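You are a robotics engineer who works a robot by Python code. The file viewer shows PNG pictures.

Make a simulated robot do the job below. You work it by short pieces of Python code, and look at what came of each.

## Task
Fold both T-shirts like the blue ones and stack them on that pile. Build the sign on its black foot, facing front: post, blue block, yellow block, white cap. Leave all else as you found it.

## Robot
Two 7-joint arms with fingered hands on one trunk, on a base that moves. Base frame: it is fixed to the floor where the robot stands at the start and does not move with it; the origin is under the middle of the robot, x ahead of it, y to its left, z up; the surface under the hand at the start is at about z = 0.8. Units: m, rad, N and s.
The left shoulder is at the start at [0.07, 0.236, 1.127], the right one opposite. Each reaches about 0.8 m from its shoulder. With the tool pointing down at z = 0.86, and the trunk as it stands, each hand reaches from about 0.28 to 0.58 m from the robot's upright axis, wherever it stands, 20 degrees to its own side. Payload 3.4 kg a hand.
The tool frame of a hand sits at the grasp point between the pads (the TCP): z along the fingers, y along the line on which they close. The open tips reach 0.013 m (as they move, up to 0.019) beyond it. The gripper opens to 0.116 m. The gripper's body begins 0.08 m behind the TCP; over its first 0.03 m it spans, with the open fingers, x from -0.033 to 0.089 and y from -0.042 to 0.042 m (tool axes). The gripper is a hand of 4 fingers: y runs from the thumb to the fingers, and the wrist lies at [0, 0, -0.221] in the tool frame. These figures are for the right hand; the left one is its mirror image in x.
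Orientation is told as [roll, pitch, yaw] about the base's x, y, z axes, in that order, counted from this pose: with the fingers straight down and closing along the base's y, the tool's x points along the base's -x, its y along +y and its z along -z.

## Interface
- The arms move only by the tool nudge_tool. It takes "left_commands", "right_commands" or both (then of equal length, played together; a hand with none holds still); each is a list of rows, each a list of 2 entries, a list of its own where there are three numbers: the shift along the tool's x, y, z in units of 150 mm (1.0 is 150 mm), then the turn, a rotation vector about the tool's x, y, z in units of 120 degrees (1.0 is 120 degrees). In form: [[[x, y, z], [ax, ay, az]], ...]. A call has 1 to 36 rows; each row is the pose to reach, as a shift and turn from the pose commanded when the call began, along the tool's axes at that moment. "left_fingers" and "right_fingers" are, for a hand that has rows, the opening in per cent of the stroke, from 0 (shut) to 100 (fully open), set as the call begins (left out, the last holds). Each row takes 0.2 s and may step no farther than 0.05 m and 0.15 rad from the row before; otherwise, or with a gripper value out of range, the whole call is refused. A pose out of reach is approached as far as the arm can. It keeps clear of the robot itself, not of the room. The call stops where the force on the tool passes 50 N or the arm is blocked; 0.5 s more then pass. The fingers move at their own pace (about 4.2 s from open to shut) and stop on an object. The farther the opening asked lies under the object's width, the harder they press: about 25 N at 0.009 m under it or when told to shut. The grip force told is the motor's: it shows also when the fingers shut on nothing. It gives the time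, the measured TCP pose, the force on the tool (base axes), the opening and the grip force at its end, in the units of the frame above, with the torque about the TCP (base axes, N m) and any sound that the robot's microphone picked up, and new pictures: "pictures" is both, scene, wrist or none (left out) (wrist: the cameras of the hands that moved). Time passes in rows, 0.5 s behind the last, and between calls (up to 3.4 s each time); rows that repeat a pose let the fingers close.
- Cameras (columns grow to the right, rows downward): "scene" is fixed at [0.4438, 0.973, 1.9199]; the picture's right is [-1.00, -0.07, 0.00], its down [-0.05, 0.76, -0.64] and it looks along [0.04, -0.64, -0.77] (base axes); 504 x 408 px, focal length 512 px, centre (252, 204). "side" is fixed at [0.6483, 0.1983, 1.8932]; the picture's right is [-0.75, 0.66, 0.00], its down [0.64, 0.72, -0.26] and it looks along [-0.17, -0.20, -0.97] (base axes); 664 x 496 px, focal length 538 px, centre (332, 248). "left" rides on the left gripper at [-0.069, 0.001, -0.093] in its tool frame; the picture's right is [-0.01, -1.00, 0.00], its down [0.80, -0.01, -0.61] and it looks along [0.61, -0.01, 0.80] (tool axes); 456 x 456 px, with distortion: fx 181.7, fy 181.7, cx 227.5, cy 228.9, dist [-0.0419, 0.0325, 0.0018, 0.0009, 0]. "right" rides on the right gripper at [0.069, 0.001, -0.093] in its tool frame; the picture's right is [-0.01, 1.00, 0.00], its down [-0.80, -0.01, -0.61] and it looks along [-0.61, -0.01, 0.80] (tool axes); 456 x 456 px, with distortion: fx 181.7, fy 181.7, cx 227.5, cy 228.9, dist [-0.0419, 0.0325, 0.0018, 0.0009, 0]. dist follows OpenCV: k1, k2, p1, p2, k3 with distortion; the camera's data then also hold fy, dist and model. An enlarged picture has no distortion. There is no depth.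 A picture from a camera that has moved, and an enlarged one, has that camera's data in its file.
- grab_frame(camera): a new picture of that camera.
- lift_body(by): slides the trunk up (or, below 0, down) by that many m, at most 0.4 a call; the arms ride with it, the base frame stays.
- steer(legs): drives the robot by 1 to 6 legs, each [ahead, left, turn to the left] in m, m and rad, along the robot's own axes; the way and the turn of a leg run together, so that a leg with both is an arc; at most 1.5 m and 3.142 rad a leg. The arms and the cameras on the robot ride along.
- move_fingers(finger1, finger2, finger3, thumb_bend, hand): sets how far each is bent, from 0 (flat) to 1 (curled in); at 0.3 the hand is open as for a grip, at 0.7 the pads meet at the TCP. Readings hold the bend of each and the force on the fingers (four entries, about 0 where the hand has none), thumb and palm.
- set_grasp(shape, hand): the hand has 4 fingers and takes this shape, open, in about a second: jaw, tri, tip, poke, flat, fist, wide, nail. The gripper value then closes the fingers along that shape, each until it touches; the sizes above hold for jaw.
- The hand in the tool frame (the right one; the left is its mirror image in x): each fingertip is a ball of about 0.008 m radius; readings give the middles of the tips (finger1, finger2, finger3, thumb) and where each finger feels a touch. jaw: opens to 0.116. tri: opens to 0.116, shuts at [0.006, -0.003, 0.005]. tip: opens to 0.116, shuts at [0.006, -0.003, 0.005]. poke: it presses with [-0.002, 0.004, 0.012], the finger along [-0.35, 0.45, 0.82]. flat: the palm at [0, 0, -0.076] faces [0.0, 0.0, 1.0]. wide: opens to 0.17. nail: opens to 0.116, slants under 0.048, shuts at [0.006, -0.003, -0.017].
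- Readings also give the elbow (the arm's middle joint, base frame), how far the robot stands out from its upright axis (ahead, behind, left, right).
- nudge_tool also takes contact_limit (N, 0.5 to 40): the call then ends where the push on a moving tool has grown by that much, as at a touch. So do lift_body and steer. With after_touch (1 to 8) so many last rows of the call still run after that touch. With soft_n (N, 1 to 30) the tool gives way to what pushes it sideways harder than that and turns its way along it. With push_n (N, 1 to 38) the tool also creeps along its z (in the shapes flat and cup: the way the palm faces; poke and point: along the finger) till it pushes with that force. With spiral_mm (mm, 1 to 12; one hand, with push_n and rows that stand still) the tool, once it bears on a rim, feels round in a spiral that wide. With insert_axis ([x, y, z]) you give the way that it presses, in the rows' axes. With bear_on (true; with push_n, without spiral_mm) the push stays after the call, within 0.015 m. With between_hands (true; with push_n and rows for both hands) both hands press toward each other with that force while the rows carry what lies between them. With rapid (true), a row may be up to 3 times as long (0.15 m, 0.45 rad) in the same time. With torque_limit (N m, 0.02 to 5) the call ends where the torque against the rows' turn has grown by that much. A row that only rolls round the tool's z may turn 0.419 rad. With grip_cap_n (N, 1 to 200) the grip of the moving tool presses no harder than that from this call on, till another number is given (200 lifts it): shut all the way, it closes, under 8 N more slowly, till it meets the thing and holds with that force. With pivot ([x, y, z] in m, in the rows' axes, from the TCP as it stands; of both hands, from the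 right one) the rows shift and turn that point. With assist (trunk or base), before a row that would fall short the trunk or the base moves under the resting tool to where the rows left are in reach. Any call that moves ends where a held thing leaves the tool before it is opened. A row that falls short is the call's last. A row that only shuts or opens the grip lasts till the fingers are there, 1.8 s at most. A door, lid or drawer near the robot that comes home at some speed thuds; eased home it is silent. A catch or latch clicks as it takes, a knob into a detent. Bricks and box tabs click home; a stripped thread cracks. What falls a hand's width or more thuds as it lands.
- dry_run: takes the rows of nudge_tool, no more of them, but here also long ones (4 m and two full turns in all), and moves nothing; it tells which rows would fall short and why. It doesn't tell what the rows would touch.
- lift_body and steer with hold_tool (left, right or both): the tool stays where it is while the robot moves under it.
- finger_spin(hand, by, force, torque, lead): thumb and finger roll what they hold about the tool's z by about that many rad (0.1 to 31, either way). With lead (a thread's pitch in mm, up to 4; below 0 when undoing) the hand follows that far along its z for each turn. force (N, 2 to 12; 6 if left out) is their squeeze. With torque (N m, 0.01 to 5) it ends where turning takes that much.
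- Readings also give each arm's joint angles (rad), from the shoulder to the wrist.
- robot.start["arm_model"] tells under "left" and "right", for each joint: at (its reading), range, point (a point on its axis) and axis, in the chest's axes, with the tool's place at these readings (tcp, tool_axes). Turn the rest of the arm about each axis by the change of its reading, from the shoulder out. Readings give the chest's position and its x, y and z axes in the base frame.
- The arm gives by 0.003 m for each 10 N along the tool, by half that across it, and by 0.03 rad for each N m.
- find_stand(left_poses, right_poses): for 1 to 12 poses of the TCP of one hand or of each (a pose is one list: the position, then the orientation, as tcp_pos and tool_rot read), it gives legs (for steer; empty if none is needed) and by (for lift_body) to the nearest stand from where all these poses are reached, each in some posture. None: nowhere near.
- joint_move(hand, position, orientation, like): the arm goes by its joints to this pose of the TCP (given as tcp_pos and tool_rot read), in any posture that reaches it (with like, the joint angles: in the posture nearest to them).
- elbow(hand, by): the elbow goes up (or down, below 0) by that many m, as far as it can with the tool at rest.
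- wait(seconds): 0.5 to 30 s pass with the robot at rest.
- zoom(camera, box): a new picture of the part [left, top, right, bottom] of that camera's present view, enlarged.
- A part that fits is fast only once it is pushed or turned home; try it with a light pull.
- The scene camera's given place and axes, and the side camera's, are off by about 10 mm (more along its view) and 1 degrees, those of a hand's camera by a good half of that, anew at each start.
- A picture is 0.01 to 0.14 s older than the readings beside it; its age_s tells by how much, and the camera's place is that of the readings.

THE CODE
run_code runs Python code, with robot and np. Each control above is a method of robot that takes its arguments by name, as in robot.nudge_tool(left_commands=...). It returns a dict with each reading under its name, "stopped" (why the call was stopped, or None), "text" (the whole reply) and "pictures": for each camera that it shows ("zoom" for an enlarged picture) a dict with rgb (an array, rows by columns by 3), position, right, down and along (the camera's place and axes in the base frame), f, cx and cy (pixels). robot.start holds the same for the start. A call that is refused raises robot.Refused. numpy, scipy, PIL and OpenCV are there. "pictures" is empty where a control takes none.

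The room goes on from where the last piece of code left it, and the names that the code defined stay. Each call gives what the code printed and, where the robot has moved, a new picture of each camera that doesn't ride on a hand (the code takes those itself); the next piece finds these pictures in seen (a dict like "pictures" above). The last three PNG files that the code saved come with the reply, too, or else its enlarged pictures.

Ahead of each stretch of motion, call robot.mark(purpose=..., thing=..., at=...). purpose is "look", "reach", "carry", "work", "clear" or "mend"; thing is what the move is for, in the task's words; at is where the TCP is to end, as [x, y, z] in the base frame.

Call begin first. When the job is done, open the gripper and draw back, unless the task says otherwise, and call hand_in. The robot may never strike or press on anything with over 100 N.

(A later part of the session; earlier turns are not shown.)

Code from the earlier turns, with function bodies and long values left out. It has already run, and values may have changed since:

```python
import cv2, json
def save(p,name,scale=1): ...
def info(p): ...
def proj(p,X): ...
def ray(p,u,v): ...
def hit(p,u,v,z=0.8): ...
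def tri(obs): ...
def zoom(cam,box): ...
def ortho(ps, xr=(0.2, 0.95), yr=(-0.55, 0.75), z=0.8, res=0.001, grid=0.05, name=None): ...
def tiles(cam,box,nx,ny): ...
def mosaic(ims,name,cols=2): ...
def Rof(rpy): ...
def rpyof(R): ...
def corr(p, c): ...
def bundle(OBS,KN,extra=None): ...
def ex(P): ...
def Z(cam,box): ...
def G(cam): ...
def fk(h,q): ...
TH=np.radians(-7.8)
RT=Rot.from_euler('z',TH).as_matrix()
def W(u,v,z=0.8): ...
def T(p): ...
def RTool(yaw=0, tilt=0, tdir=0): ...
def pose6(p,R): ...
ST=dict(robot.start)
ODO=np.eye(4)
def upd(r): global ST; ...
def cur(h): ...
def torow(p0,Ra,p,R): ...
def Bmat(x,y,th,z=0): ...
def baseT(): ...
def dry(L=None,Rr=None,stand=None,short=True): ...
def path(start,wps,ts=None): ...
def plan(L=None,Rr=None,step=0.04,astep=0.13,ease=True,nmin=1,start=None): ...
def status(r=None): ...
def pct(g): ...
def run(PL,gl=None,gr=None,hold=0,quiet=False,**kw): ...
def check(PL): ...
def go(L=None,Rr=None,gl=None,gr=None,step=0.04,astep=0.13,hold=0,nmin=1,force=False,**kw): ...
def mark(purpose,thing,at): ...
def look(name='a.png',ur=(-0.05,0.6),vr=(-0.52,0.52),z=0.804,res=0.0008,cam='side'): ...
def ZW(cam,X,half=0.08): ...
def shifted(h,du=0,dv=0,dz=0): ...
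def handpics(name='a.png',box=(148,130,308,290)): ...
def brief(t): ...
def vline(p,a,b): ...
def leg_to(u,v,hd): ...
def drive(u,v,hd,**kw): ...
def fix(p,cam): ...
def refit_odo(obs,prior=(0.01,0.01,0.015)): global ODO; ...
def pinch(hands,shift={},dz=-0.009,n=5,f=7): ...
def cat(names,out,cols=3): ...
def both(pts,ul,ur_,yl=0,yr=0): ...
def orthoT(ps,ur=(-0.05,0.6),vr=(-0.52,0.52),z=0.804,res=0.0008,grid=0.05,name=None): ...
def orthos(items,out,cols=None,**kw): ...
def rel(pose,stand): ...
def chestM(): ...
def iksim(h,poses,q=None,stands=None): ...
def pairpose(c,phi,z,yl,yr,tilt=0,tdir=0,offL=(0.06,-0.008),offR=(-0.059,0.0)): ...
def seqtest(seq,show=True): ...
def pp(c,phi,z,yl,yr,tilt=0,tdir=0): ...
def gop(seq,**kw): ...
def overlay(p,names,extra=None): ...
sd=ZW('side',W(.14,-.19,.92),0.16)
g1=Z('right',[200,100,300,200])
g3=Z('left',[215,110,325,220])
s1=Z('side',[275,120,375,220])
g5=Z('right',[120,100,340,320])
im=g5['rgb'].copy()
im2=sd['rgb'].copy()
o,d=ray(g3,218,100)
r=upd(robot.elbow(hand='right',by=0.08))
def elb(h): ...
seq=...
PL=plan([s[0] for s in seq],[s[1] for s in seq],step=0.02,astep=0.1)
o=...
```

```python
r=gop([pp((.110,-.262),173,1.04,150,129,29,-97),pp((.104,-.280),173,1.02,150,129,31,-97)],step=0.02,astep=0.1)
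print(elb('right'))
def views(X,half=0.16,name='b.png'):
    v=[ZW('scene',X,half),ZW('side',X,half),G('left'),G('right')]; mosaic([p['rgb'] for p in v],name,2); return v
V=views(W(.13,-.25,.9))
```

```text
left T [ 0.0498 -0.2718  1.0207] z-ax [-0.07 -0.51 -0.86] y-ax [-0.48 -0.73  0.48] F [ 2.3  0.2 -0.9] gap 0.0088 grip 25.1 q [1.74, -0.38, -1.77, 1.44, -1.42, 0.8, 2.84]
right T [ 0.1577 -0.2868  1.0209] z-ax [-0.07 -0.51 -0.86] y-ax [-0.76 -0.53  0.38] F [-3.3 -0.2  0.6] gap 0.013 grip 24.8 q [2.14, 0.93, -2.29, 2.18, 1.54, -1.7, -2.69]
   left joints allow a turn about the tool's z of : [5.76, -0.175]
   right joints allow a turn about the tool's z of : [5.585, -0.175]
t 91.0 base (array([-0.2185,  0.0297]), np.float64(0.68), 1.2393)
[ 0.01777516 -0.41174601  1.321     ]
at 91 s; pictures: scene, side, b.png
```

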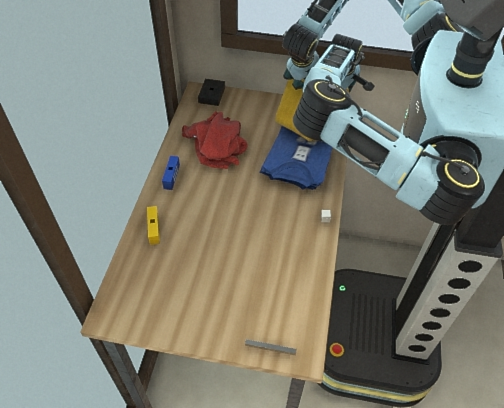

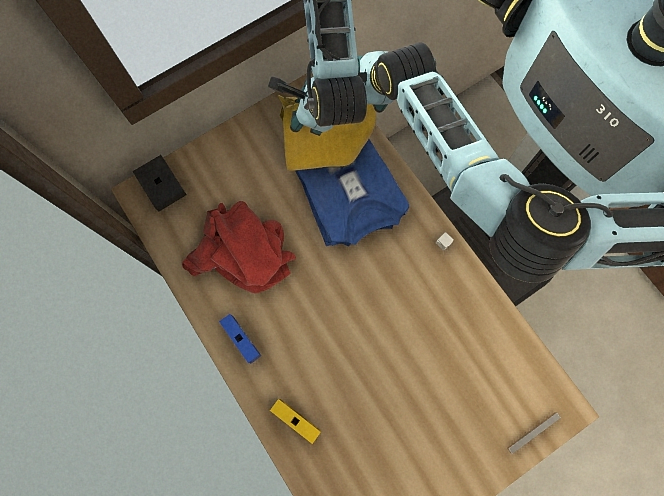

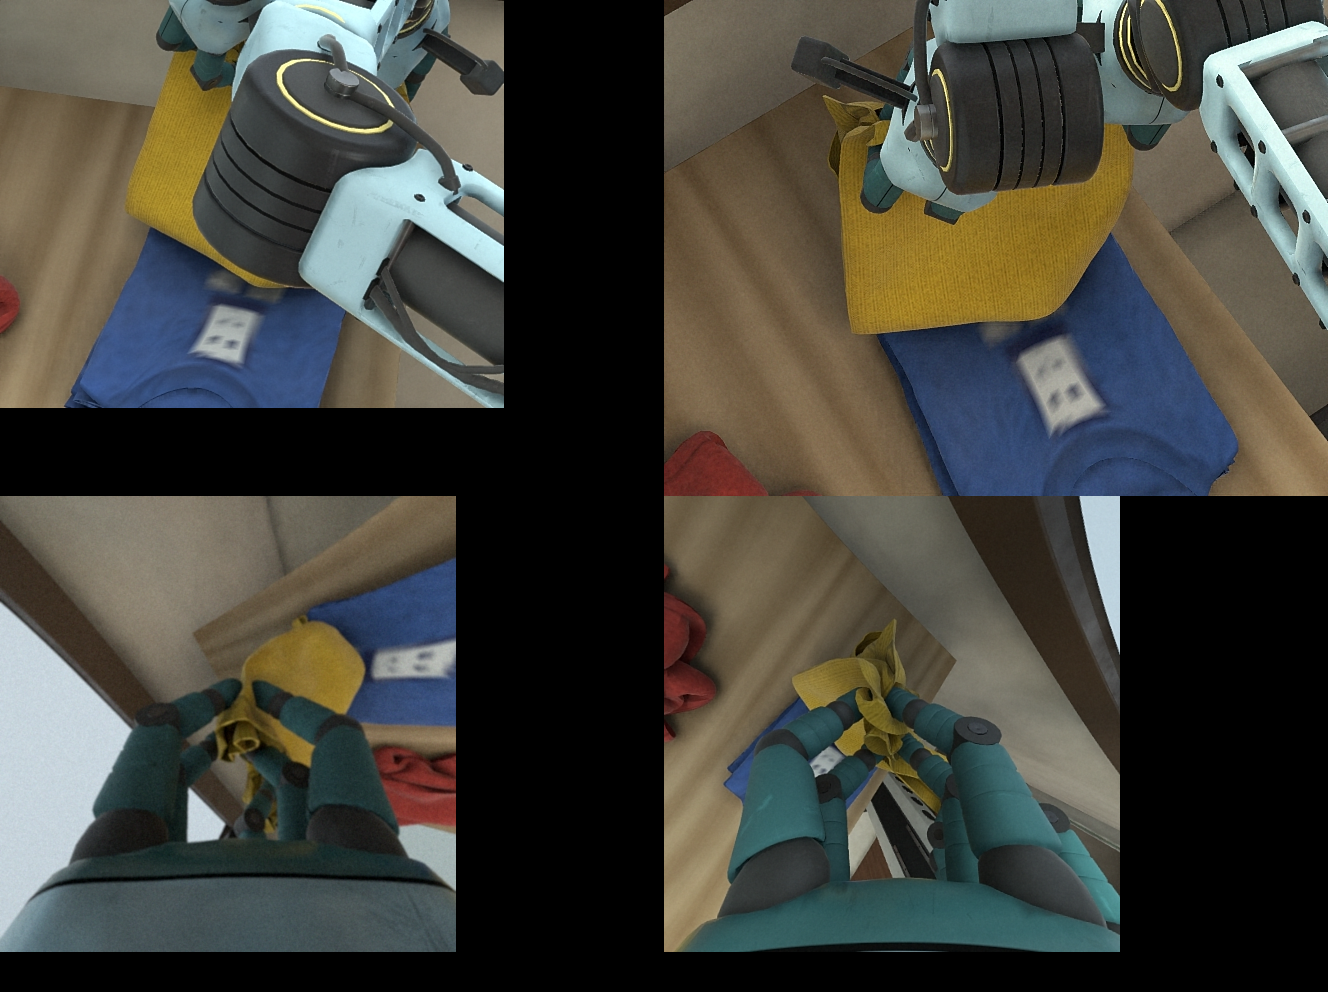

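```python
X,e=tri([(V[0],128,213),(V[1],853-664,333),(V[3],793-664,680-496)]); print(T(X),e)
X2,e=tri([(V[1],1052-664,316),(V[2],364,668-496)]); print(T(X2),e)
o,d=ray(V[2],300,620-496); print([np.round(T(o+d*t),3) for t in (0.2,0.24,0.28)])
mosaic([Z('left',[230,100,380,250])['rgb'],Z('right',[110,110,270,270])['rgb'],Z('right',[150,220,300,370])['rgb']],'a.png',3)
```

```text
[ 0.23011582 -0.26948666  0.85622093] [array([-3.2, -1.2]), array([-0.3,  1.3]), array([2.7, 1.2])]
[ 0.11541246 -0.20853657  0.85598618] [array([-1.5, -1.2]), array([ 1.2, -0.7])]
[array([ 0.031, -0.248,  0.902]), array([ 0.039, -0.259,  0.865]), array([ 0.047, -0.27 ,  0.827])]
at 91 s; pictures: a.png
```

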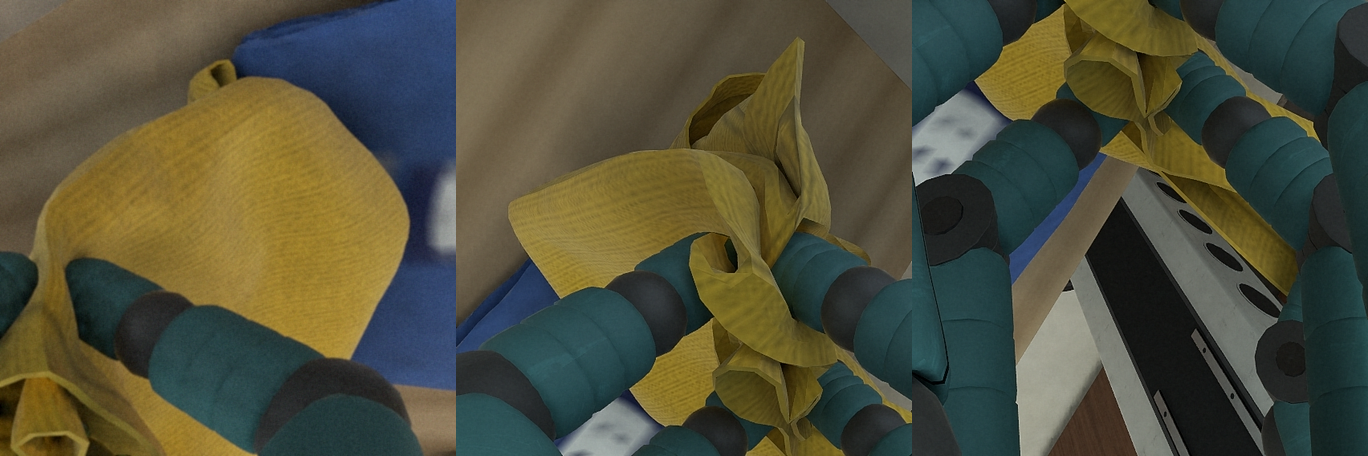

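```python
seq=[pp((.098,-.306),173,1.014,150,127,41,-97),pp((.10,-.296),173,.996,150,128,41,-97),pp((.112,-.25),173,.965,151,132,37,-97),pp((.13,-.18),173,.922,152,138,30,-97),pp((.142,-.116),173,.87,154,145,20,-97)]
PL=plan([s[0] for s in seq],[s[1] for s in seq],step=0.016,astep=0.06); t=check(PL); print(len(PL['left']),t)
if 'every' in t:
    r=run(PL); V=views(W(.13,-.18,.85))
```

```text
20 every row is in reach
left T [ 0.0875 -0.1076  0.8704] z-ax [-0.04 -0.34 -0.94] y-ax [-0.43 -0.84  0.32] F [ 0.1 -0.2 -1. ] gap 0.0088 grip 25.0 q [1.68, -0.09, -2.16, 1.74, -1.62, 0.62, 2.96]
right T [ 0.1962 -0.1219  0.8707] z-ax [-0.04 -0.34 -0.94] y-ax [-0.57 -0.77  0.3 ] F [-1.6 -0.6  0.7] gap 0.0124 grip 24.9 q [1.63, 0.41, -2.14, 1.75, 1.48, -1.37, -2.74]
   left joints allow a turn about the tool's z of : [5.934, 0.0]
   right joints allow a turn about the tool's z of : [5.76, -0.175]
t 95.9 base (array([-0.2185,  0.0297]), np.float64(0.68), 1.2388)
at 97 s; pictures: scene, side, b.png
```

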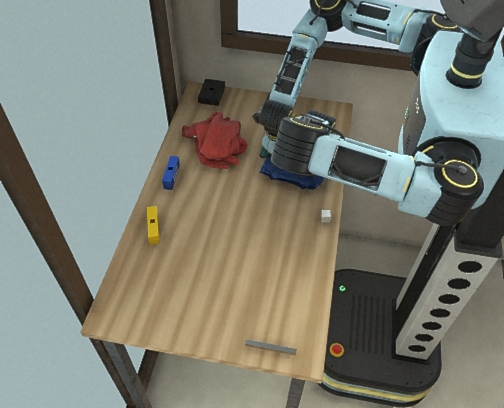

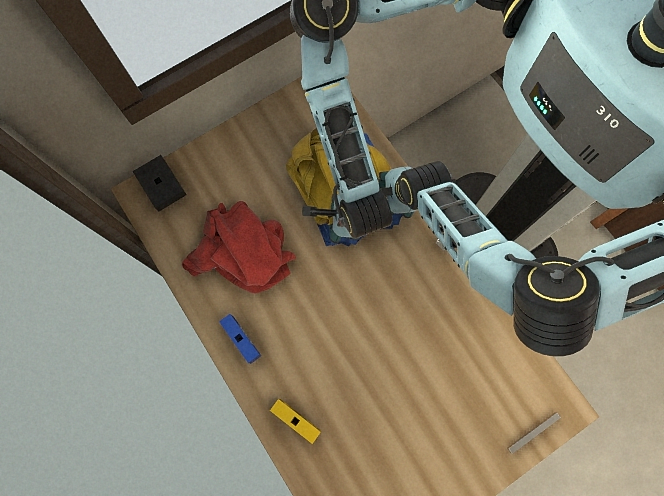

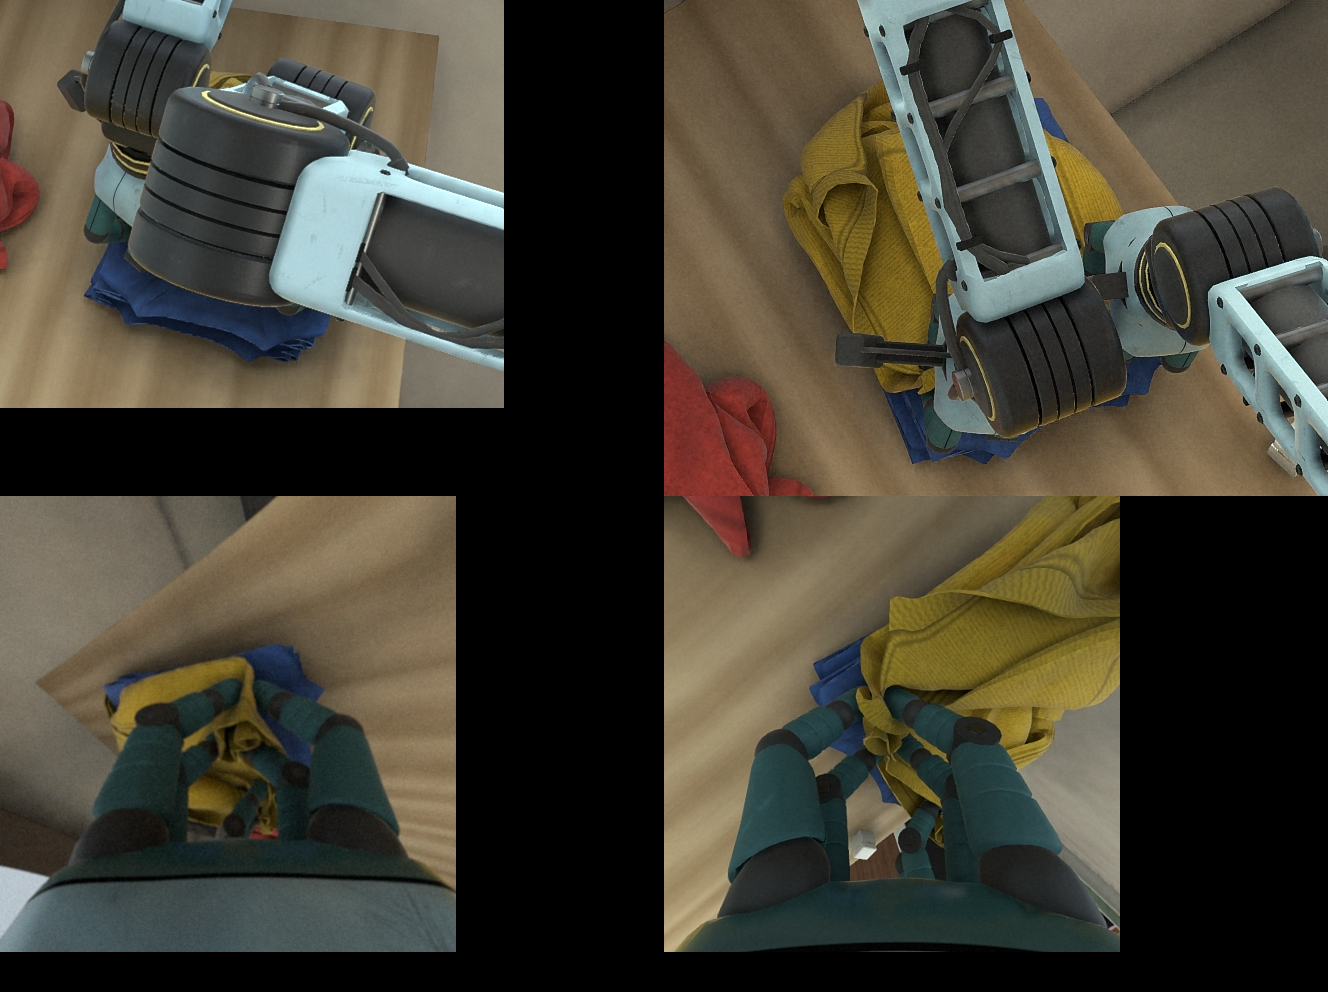

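```python
mark('clear','yellow T-shirt',W(.14,.0,.95))
s0=pp((.143,-.108),173,.857,153,146,14,-97); s1=pp((.1445,-.096),173,.857,153,146,10,-97); s2=pp((.147,-.075),173,.862,153,146,5,-97); s3=pp((.15,-.06),173,.92,150,142,0,-97)
P0=plan([s0[0]],[s0[1]],step=0.008,astep=0.06,ease=False)
r=run(P0,quiet=True)
PL=plan([s1[0]],[s1[1]],step=0.003,ease=False); P2=plan([s2[0],s3[0]],[s2[1],s3[1]],step=0.014,start={'left':s1[0],'right':s1[1]})
PL={h:PL[h]+P2[h] for h in PL}; t=check(PL); print(t)
if 'every' in t: r=run(PL,gl=0.038,gr=0.038)
V=views(W(.13,-.18,.85))
```

```text
every row is in reach
left T [ 0.0965 -0.052   0.918 ] z-ax [ 0.  0. -1.] y-ax [-0.5  -0.87  0.  ] F [-0.3 -0.2  0. ] gap 0.0391 grip 0.0 q [1.84, -0.12, -2.07, 1.77, -1.38, 1.01, 2.81]
right T [ 0.2046 -0.0675  0.9165] z-ax [ 0. -0. -1.] y-ax [-0.62 -0.79  0.  ] F [-0.2 -0.1 -0.4] gap 0.0378 grip 0.1 q [1.68, 0.56, -2.01, 1.88, 1.54, -1.18, -2.74]
   left joints allow a turn about the tool's z of : [5.76, -0.175]
   right joints allow a turn about the tool's z of : [5.76, -0.175]
t 101.4 base (array([-0.2185,  0.0297]), np.float64(0.68), 1.24)
at 101 s; pictures: scene, side, b.png
```

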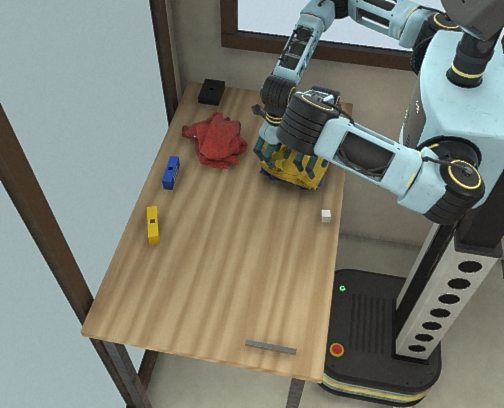

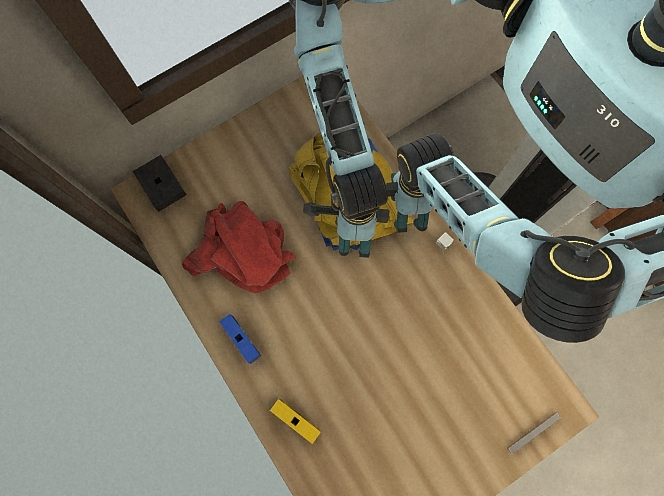

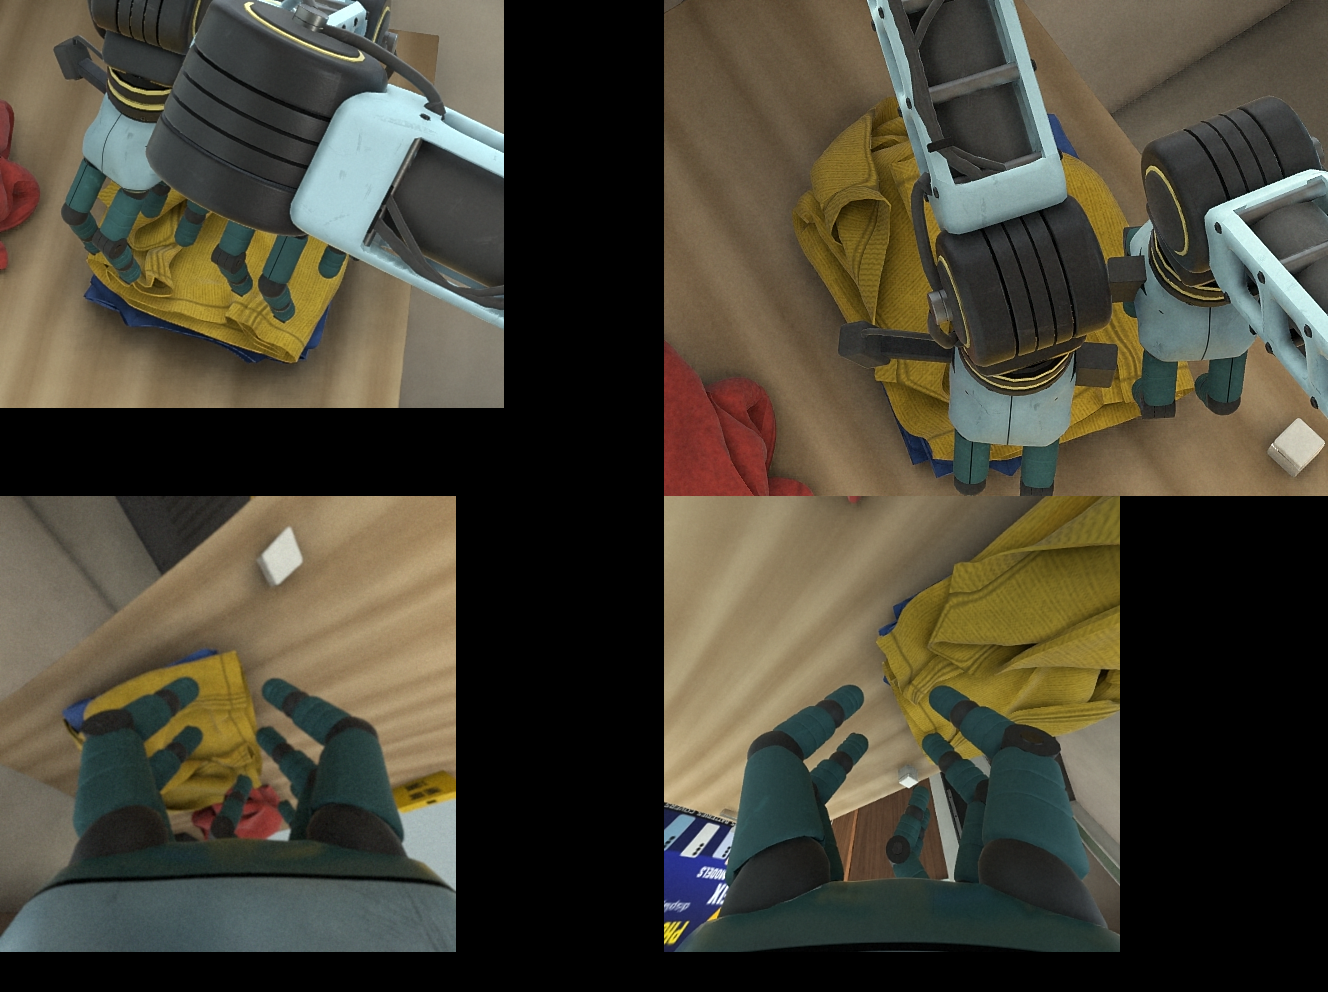

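```python
CP={'side':G('side')['position'],'scene':G('scene')['position']}
def segdist(a,b,c,d):
    s=np.linspace(0,1,25)[:,None]; P=a+(b-a)*s; v=d-c; t=np.clip((P-c)@v/(v@v),0,1)[:,None]
    return np.min(np.linalg.norm(P-(c+v*t),axis=1))
def blocked(h,pose,pts,stand=None,via=None):
    o=iksim(h,(via or [])+[pose],stands=[stand]*(len(via or [])+1))[-1]; q=o[0]; pp_,RR,P,_=fk(h,q)
    if stand is None: C=chestM()
    else: pw=W(stand[0],stand[1],0); C=Bmat(pw[0],pw[1],TH+np.radians(stand[2]),stand[3])
    f=lambda x:C[:3,:3]@x+C[:3,3]; ch=[f(P[1]),f(P[3]),f(P[5]),f(pp_)]
    return {c:round(float(np.mean([min(segdist(ch[i],ch[i+1],CP[c],X) for i in range(3))<0.06 for X in pts])),2) for c in CP},np.round(o[1],2),round(o[3],2)
pts=[W(u,v,.85) for u in (.04,.13,.24) for v in (-.3,-.18,-.06)]
for p in [(.0,-.12,1.0),(.02,-.2,.98),(.3,.1,.98),(.15,.08,.98),(.05,0.0,.98)]:
    print('R',p,blocked('right',(W(*p),RTool(30)),pts))
for p in [(.2,.15,.98),(.15,.25,.98),(.25,.25,.98),(.3,.2,.95)]:
    print('L',p,blocked('left',(W(*p),RTool(60)),pts))
```

```text
R (0.0, -0.12, 1.0) ({'side': 0.0, 'scene': 0.11}, array([ 0.03, -0.42,  1.29]), np.float64(-0.23))
R (0.02, -0.2, 0.98) ({'side': 0.0, 'scene': 0.11}, array([-0.1 , -0.48,  1.24]), np.float64(-0.24))
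R (0.3, 0.1, 0.98) ({'side': 0.67, 'scene': 0.0}, array([ 0.12, -0.14,  1.25]), np.float64(0.26))
R (0.15, 0.08, 0.98) ({'side': 0.33, 'scene': 0.56}, array([ 0.13, -0.21,  1.28]), np.float64(0.52))
R (0.05, 0.0, 0.98) ({'side': 0.11, 'scene': 0.33}, array([ 0.11, -0.29,  1.29]), np.float64(0.21))
L (0.2, 0.15, 0.98) ({'side': 0.0, 'scene': 0.67}, array([0.08, 0.4 , 1.32]), np.float64(0.45))
L (0.15, 0.25, 0.98) ({'side': 0.0, 'scene': 0.33}, array([-0.01,  0.48,  1.32]), np.float64(0.19))
L (0.25, 0.25, 0.98) ({'side': 0.0, 'scene': 0.22}, array([0.04, 0.45, 1.31]), np.float64(0.37))
L (0.3, 0.2, 0.95) ({'side': 0.0, 'scene': 0.33}, array([0.09, 0.39, 1.28]), np.float64(0.45))
at 101 s; pictures: none, as the robot has not moved
```

```python
mark('look','yellow T-shirt on the pile',W(.06,.0,.98))
r=go([(W(.12,.08,.96),RTool(115)),(W(.24,.25,.98),RTool(60))],[(W(.19,-.04,.96),RTool(105)),(W(.07,.0,.98),RTool(50))])
sd=ZW('side',W(.13,-.18,.85),0.15); sc=ZW('scene',W(.13,-.18,.85),0.13)
save(sd,'a.png',1.6); save(sc,'b.png',1.8)
```

```text
left T [0.2408 0.2508 0.9794] z-ax [-0. -0. -1.] y-ax [-0.87  0.5  -0.  ] F [-0.8 -0.7 -0.5] gap 0.0391 grip 0.0 q [1.97, 0.86, -2.17, 1.87, -1.4, 1.22, 0.38]
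right T [6.95e-02 6.00e-04 9.80e-01] z-ax [-0.  0. -1.] y-ax [-0.77  0.64  0.  ] F [ 0.4 -0.2  0.4] gap 0.0378 grip 0.0 q [1.83, 0.4, -1.9, 2.26, 1.61, -1.24, -0.62]
   left joints allow a turn about the tool's z of : [3.316, -2.618]
   right joints allow a turn about the tool's z of : [3.665, -2.269]
t 105.7 base (array([-0.2185,  0.0297]), np.float64(0.68), 1.2388)
at 106 s; pictures: scene, side, a.png, b.png
```

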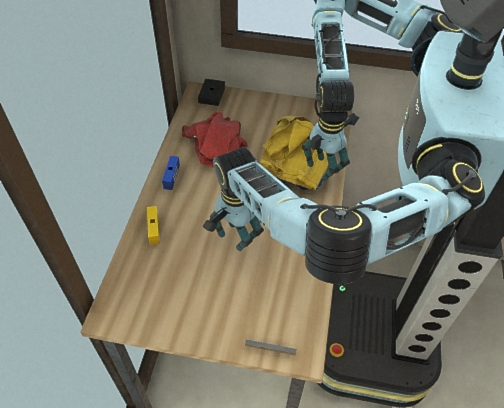

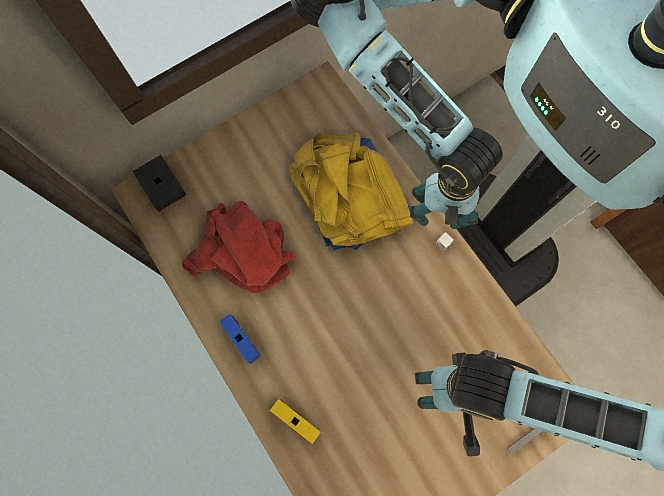

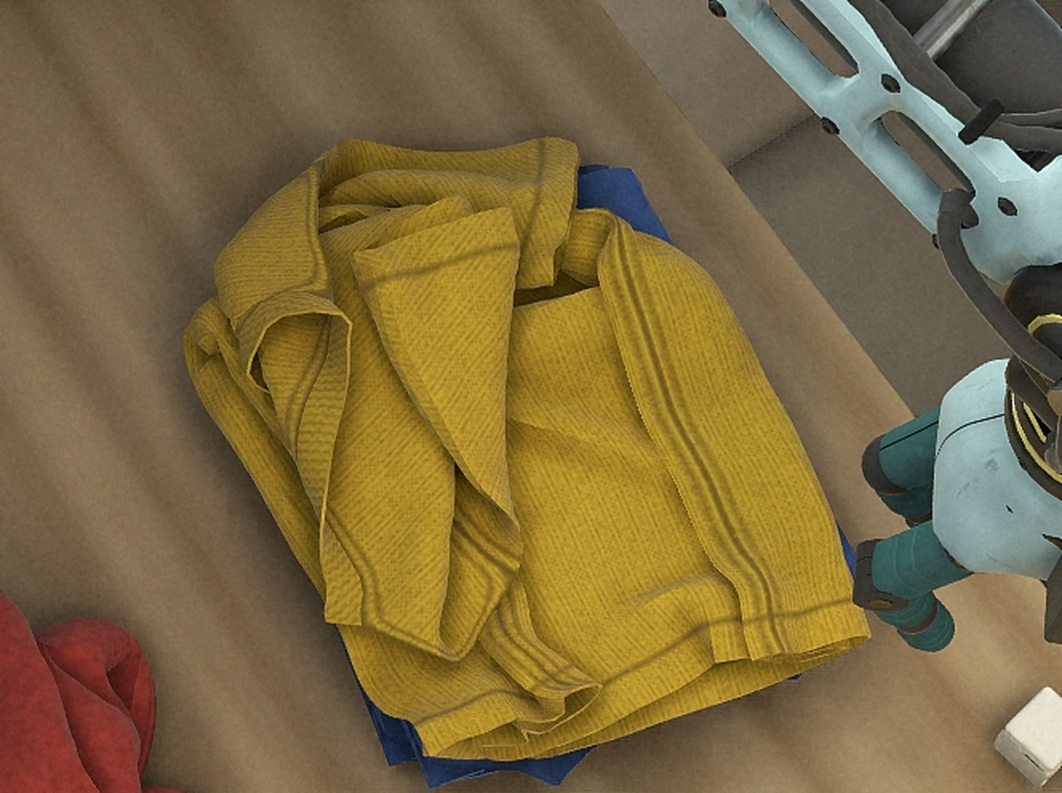

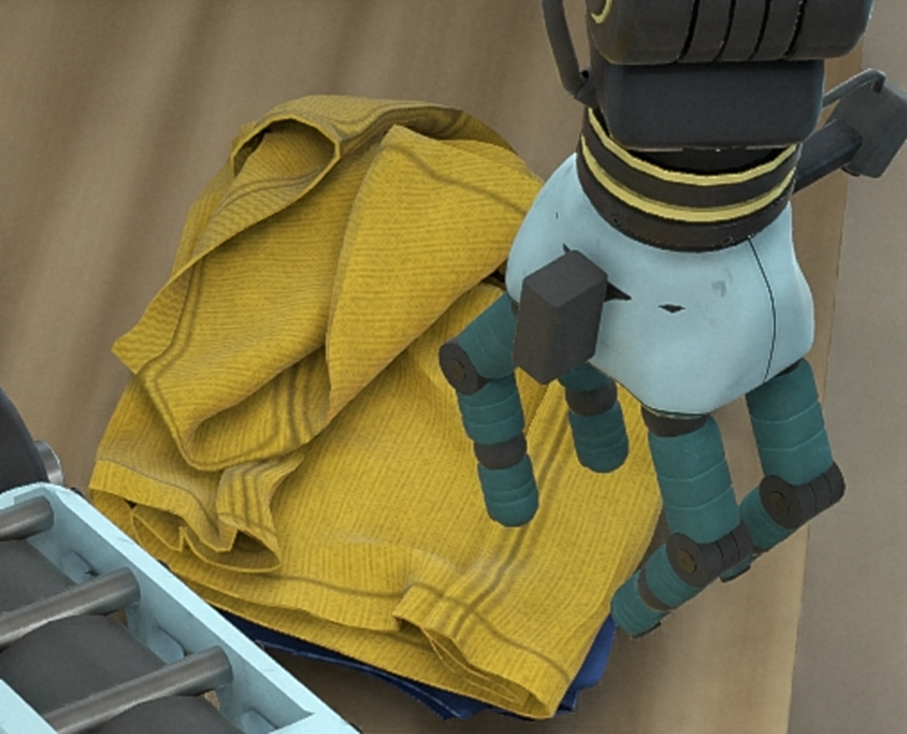

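```python
sdz=[Z('side',b) for b in ([283,125,360,183],[283,165,360,223],[305,200,385,260],[345,190,420,246])]
mosaic([p['rgb'] for p in sdz],'a.png')
scz=[Z('scene',b) for b in ([258,108,318,157],[256,140,326,197])]
mosaic([p['rgb'] for p in scz],'b.png')
K={'farcollar':((330,620),(113,350)),'farsh':((457,659),(190,465)),'ring':((351,322),(336,152)),'slv':((354,252),(390,127)),'hemN':((870,636),(553,717)),'hemF':((420,727),(91,487)),'flapN':((712,660),(395,620)),'lipF':((598,688),(278,567))}
for k,(a_,b_) in K.items():
    X,e=tri([(sd,a_[0]/1.6,a_[1]/1.6),(sc,b_[0]/1.8,b_[1]/1.8)]); print(k,np.round(T(X),3),e)
orthoT(sd,ur=(0,0.3),vr=(-0.34,-0.02),z=0.85,res=0.00035,grid=0.02,name='c.png')
```

```text
farcollar [ 0.245 -0.142  0.873] [array([-0.6,  0.8]), array([ 0.9, -0.2])]
farsh [ 0.212 -0.109  0.857] [array([-0.2,  0.2]), array([ 0.3, -0. ])]
ring [ 0.181 -0.222  0.904] [array([-0.6,  0.8]), array([ 0.8, -0.3])]
slv [ 0.164 -0.247  0.897] [array([-1.2,  1.8]), array([ 1.8, -0.7])]
hemN [ 0.078 -0.035  0.841] [array([-0. , -0.1]), array([-0. ,  0.1])]
hemF [ 0.24  -0.093  0.857] [array([-3.2,  4.9]), array([ 5.3, -1.6])]
flapN [ 0.134 -0.058  0.851] [array([-0.2,  0.2]), array([ 0.3, -0. ])]
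lipF [ 0.175 -0.071  0.853] [array([-0.5,  0.7]), array([ 0.8, -0.2])]
at 106 s; pictures: a.png, b.png, c.png
```

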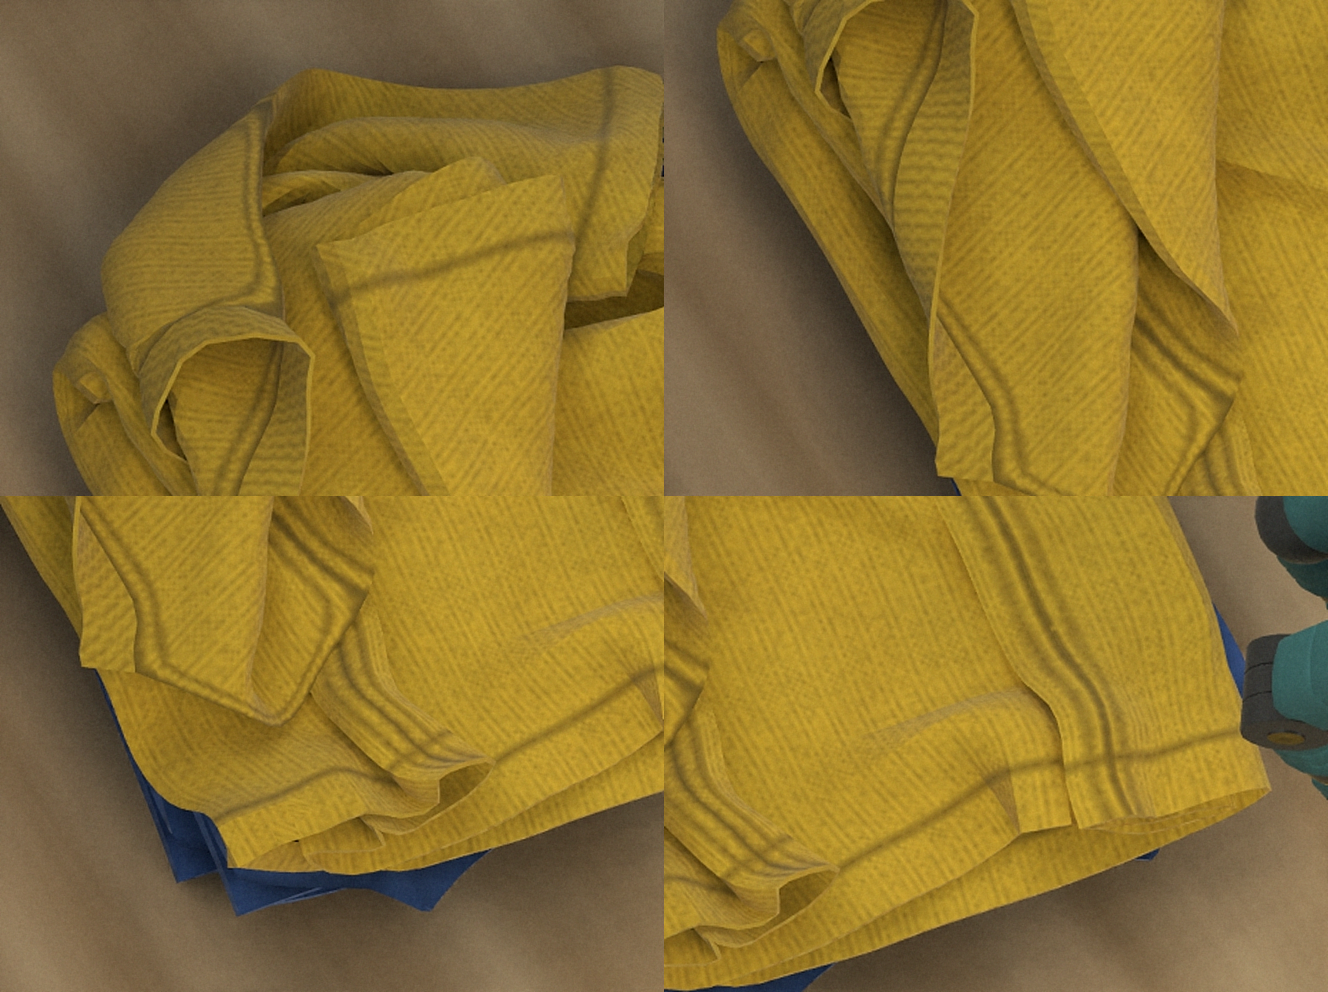

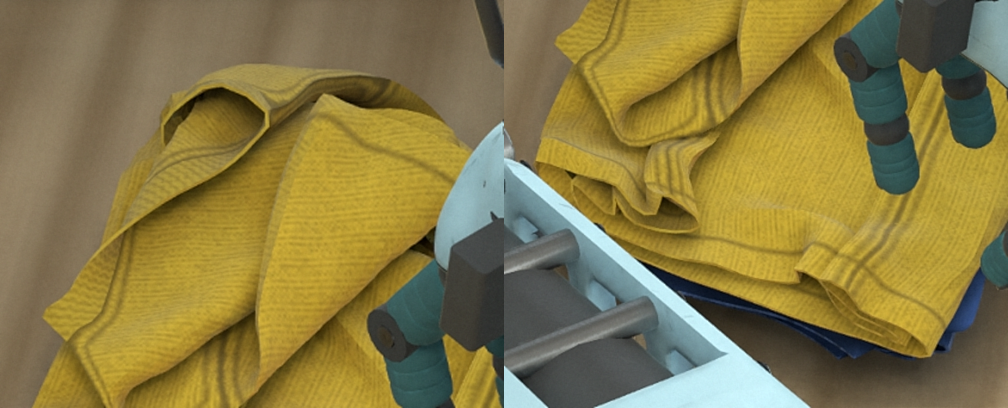

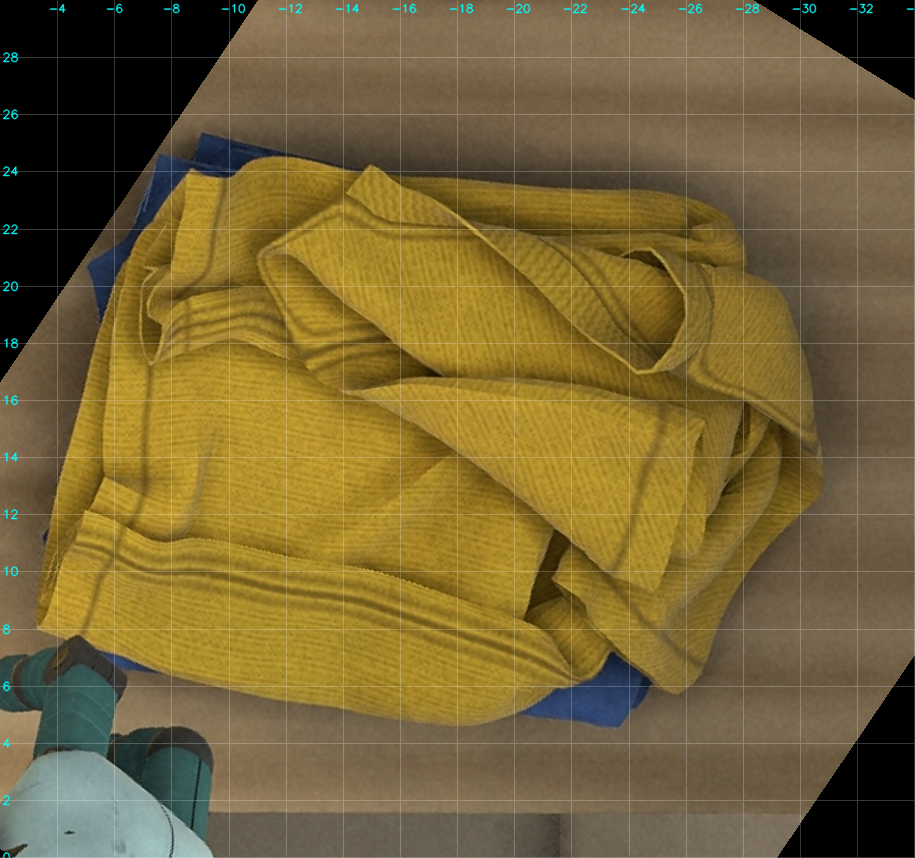

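```python
mark('mend','yellow T-shirt: take the hem off the pile',W(.206,-.086,.852))
pL=(W(.206,-.086,.872),RTool(-14)); pR=(W(.096,-.058,.872),RTool(-14))
L=[(W(.235,.08,.95),RTool(20)),(W(.21,-.07,.905),RTool(-11)),pL]; Rr=[(W(.08,-.02,.96),RTool(18)),(W(.094,-.052,.905),RTool(-11)),pR]
ext=lambda p,dv,dz:(p[0]+RT@[0,dv,dz],p[1])
print(dry(L+[ext(pL,-.012,-.022),ext(pL,-.04,.1),ext(pL,-.04,.24)],Rr+[ext(pR,-.012,-.022),ext(pR,-.04,.1),ext(pR,-.04,.24)]))
o=iksim('right',Rr+[ext(pR,-.012,-.022),ext(pR,-.04,.1),ext(pR,-.04,.24)]); print([np.round(x[1],2) for x in o],[round(x[3],2) for x in o])
```

```text
every row is in reach
[array([ 0.11, -0.3 ,  1.29]), array([ 0.1 , -0.33,  1.26]), array([ 0.1 , -0.32,  1.24]), array([ 0.1 , -0.33,  1.23]), array([ 0.06, -0.38,  1.3 ]), array([ 0.02, -0.39,  1.35])] [np.float64(0.25), np.float64(0.28), np.float64(0.33), np.float64(0.36), np.float64(0.13), np.float64(0.18)]
at 106 s; pictures: scene, side
```

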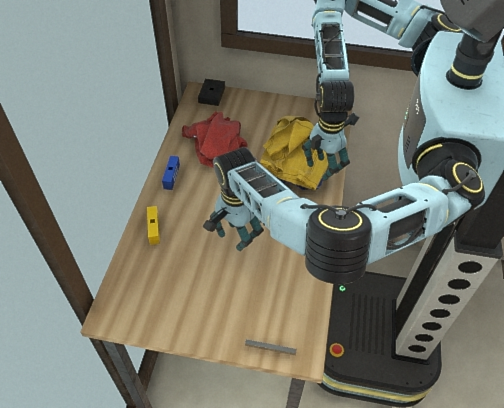

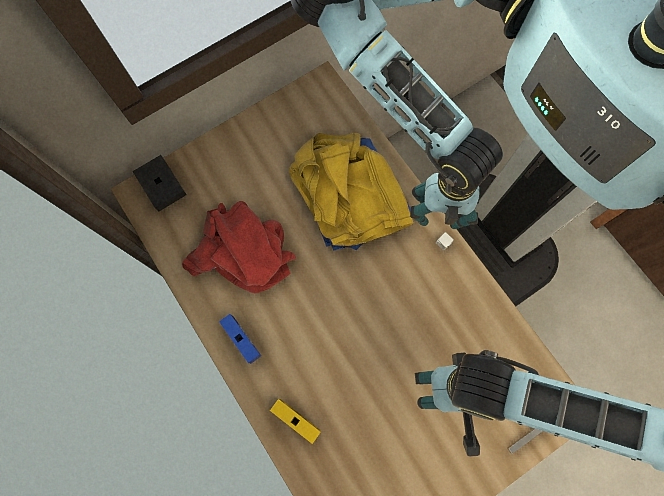

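```python
r=go(L,Rr)
handpics()
```

```text
left T [ 0.2052 -0.0865  0.8722] z-ax [ 0. -0. -1.] y-ax [ 0.24  0.97 -0.  ] F [0.1 0.  0.6] gap 0.0391 grip 0.0 q [1.51, -0.22, -2.0, 1.15, -1.45, 1.16, -0.47]
right T [ 0.0958 -0.0606  0.8725] z-ax [ 0.  0. -1.] y-ax [0.24 0.97 0.  ] F [-0.2  0.1  0.8] gap 0.0378 grip 0.1 q [1.65, 0.55, -2.16, 2.2, 1.29, -1.09, 0.38]
   left joints allow a turn about the tool's z of : [2.443, -3.491]
   right joints allow a turn about the tool's z of : [2.793, -3.491]
t 109.4 base (array([-0.2185,  0.0297]), np.float64(0.68), 1.2382)
at 109 s; pictures: scene, side, a.png
```

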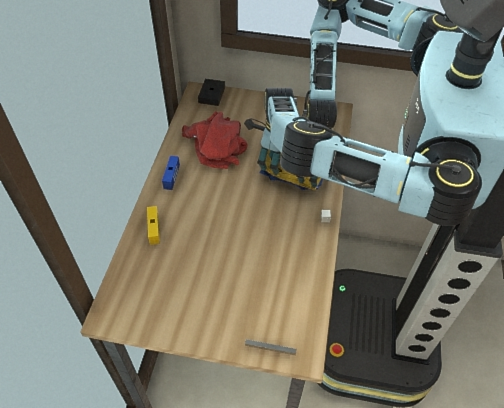

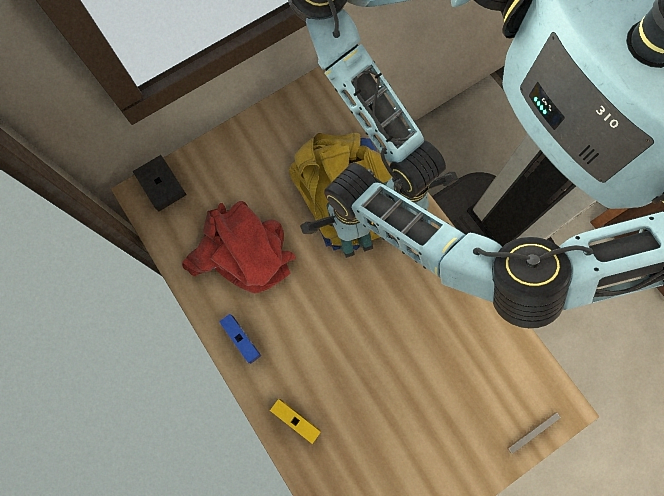

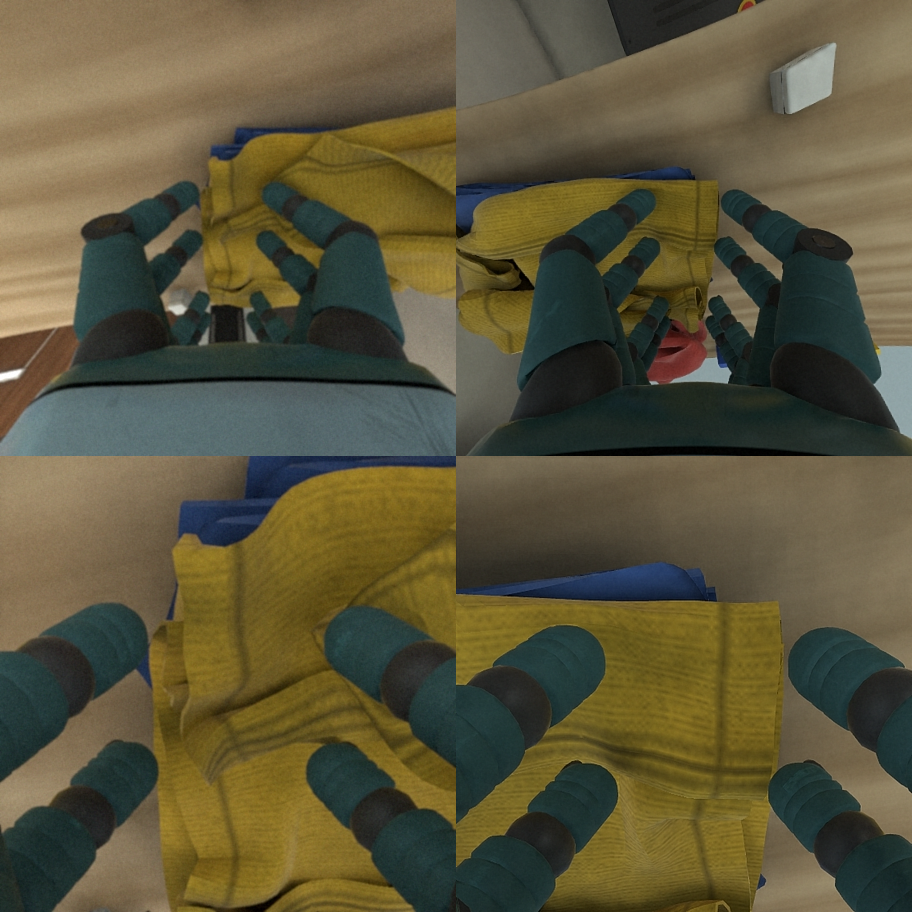

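```python
r=go([shifted('left',0.001,0.003,-0.023)],[shifted('right',0,0.002,-0.025)],step=0.008,hold=1)
n=np.array([-0.24,-0.97])
PL={h:[shifted(h,*(n*0.013*k/7)) for k in range(1,8)] for h in ('left','right')}
r=run(PL,gl=0,gr=0,hold=2)
handpics()
```

```text
left T [ 0.207  -0.0776  0.857 ] z-ax [ 0.01 -0.02 -1.  ] y-ax [ 0.24  0.97 -0.02] F [-0.2  9.5 21.2] gap 0.033 grip 0.1 q [1.48, -0.21, -2.02, 1.13, -1.48, 1.12, -0.48]
right T [ 0.0963 -0.0509  0.8551] z-ax [ 0.   -0.01 -1.  ] y-ax [ 0.24  0.97 -0.01] F [ 2.2  9.2 21.5] gap 0.0336 grip 0.1 q [1.6, 0.5, -2.17, 2.13, 1.25, -1.08, 0.38]
   left joints allow a turn about the tool's z of : [2.443, -3.491]
   right joints allow a turn about the tool's z of : [2.793, -3.491]
t 111.3 base (array([-0.2185,  0.03  ]), np.float64(0.8), 1.2384)
left T [ 0.2049 -0.0916  0.854 ] z-ax [ 0.01  0.   -1.  ] y-ax [0.24 0.97 0.  ] F [ 2.3  7.2 13.1] gap 0.0 grip 24.8 q [1.46, -0.27, -2.02, 1.06, -1.47, 1.15, -0.49]
right T [ 0.0926 -0.0676  0.8496] z-ax [ 0. -0. -1.] y-ax [0.24 0.97 0.  ] F [-0.3  3.2  5.8] gap 0.0 grip 25.1 q [1.62, 0.55, -2.22, 2.17, 1.22, -1.04, 0.39]
   left joints allow a turn about the tool's z of : [2.443, -3.491]
   right joints allow a turn about the tool's z of : [2.793, -3.491]
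t 113.9 base (array([-0.2185,  0.0297]), np.float64(0.68), 1.2378)
at 114 s; pictures: scene, side, a.png
```

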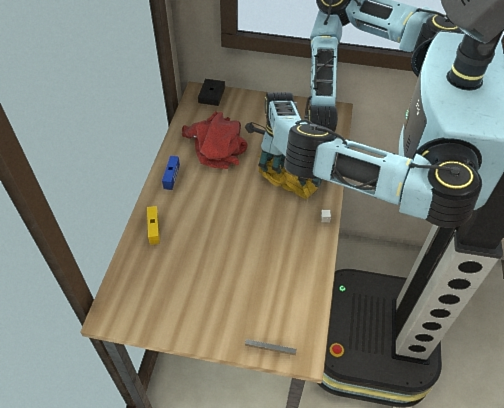

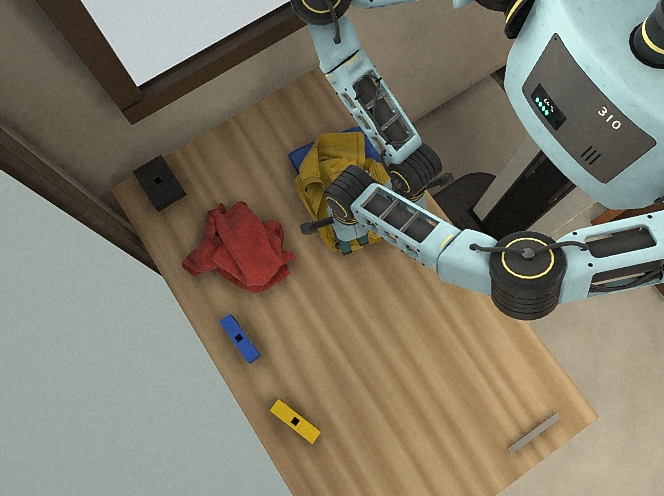

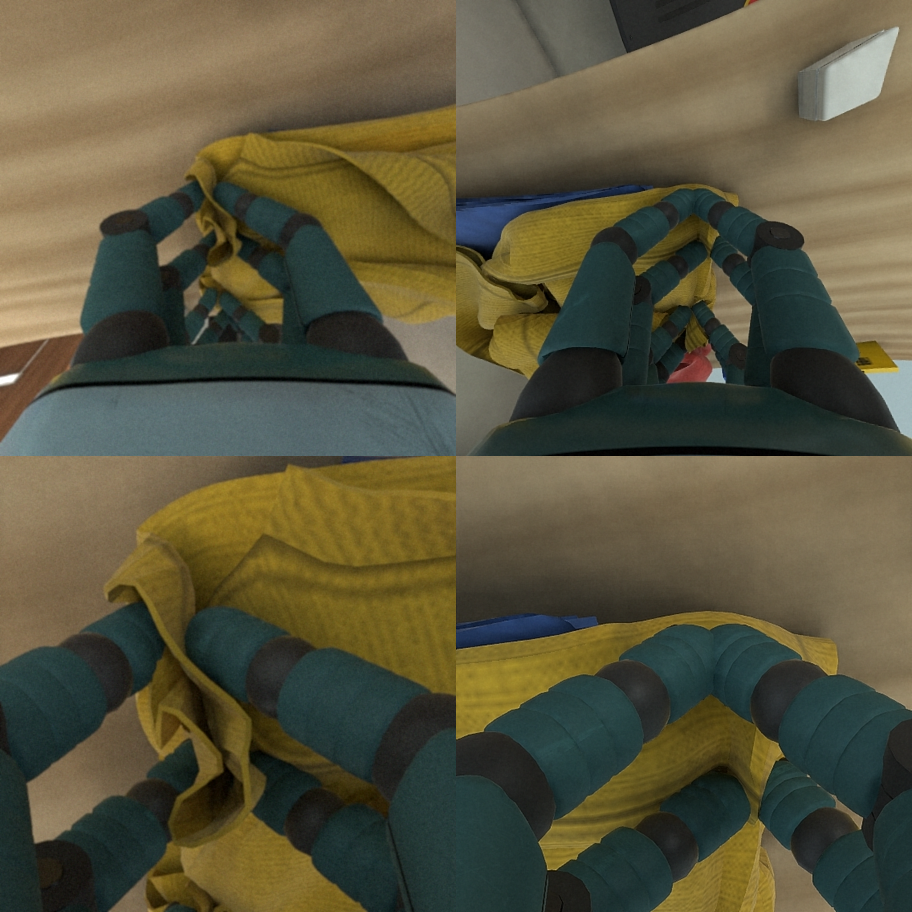

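```python
r=go([shifted('left',0,0,0.045)],[shifted('right',0,0,0.049)],step=0.012)
handpics()
mosaic([ZW('scene',W(.15,-.08,.87),0.1)['rgb'],ZW('side',W(.14,-.18,.85),0.16)['rgb']],'b.png')
```

```text
left T [ 0.2034 -0.0959  0.8934] z-ax [ 0. -0. -1.] y-ax [ 0.24  0.97 -0.  ] F [-0.2  0.4 -0.5] gap 0.0 grip 25.5 q [1.56, -0.24, -1.99, 1.15, -1.41, 1.19, -0.46]
right T [ 0.0934 -0.0696  0.896 ] z-ax [ 0.  0. -1.] y-ax [0.24 0.97 0.  ] F [ 0.2 -0.2 -0.4] gap 0.0 grip 25.4 q [1.71, 0.6, -2.14, 2.26, 1.33, -1.12, 0.36]
   left joints allow a turn about the tool's z of : [2.443, -3.491]
   right joints allow a turn about the tool's z of : [2.793, -3.316]
t 116.8 base (array([-0.2185,  0.0297]), np.float64(0.68), 1.2388)
at 119 s; pictures: scene, side, a.png, b.png
```

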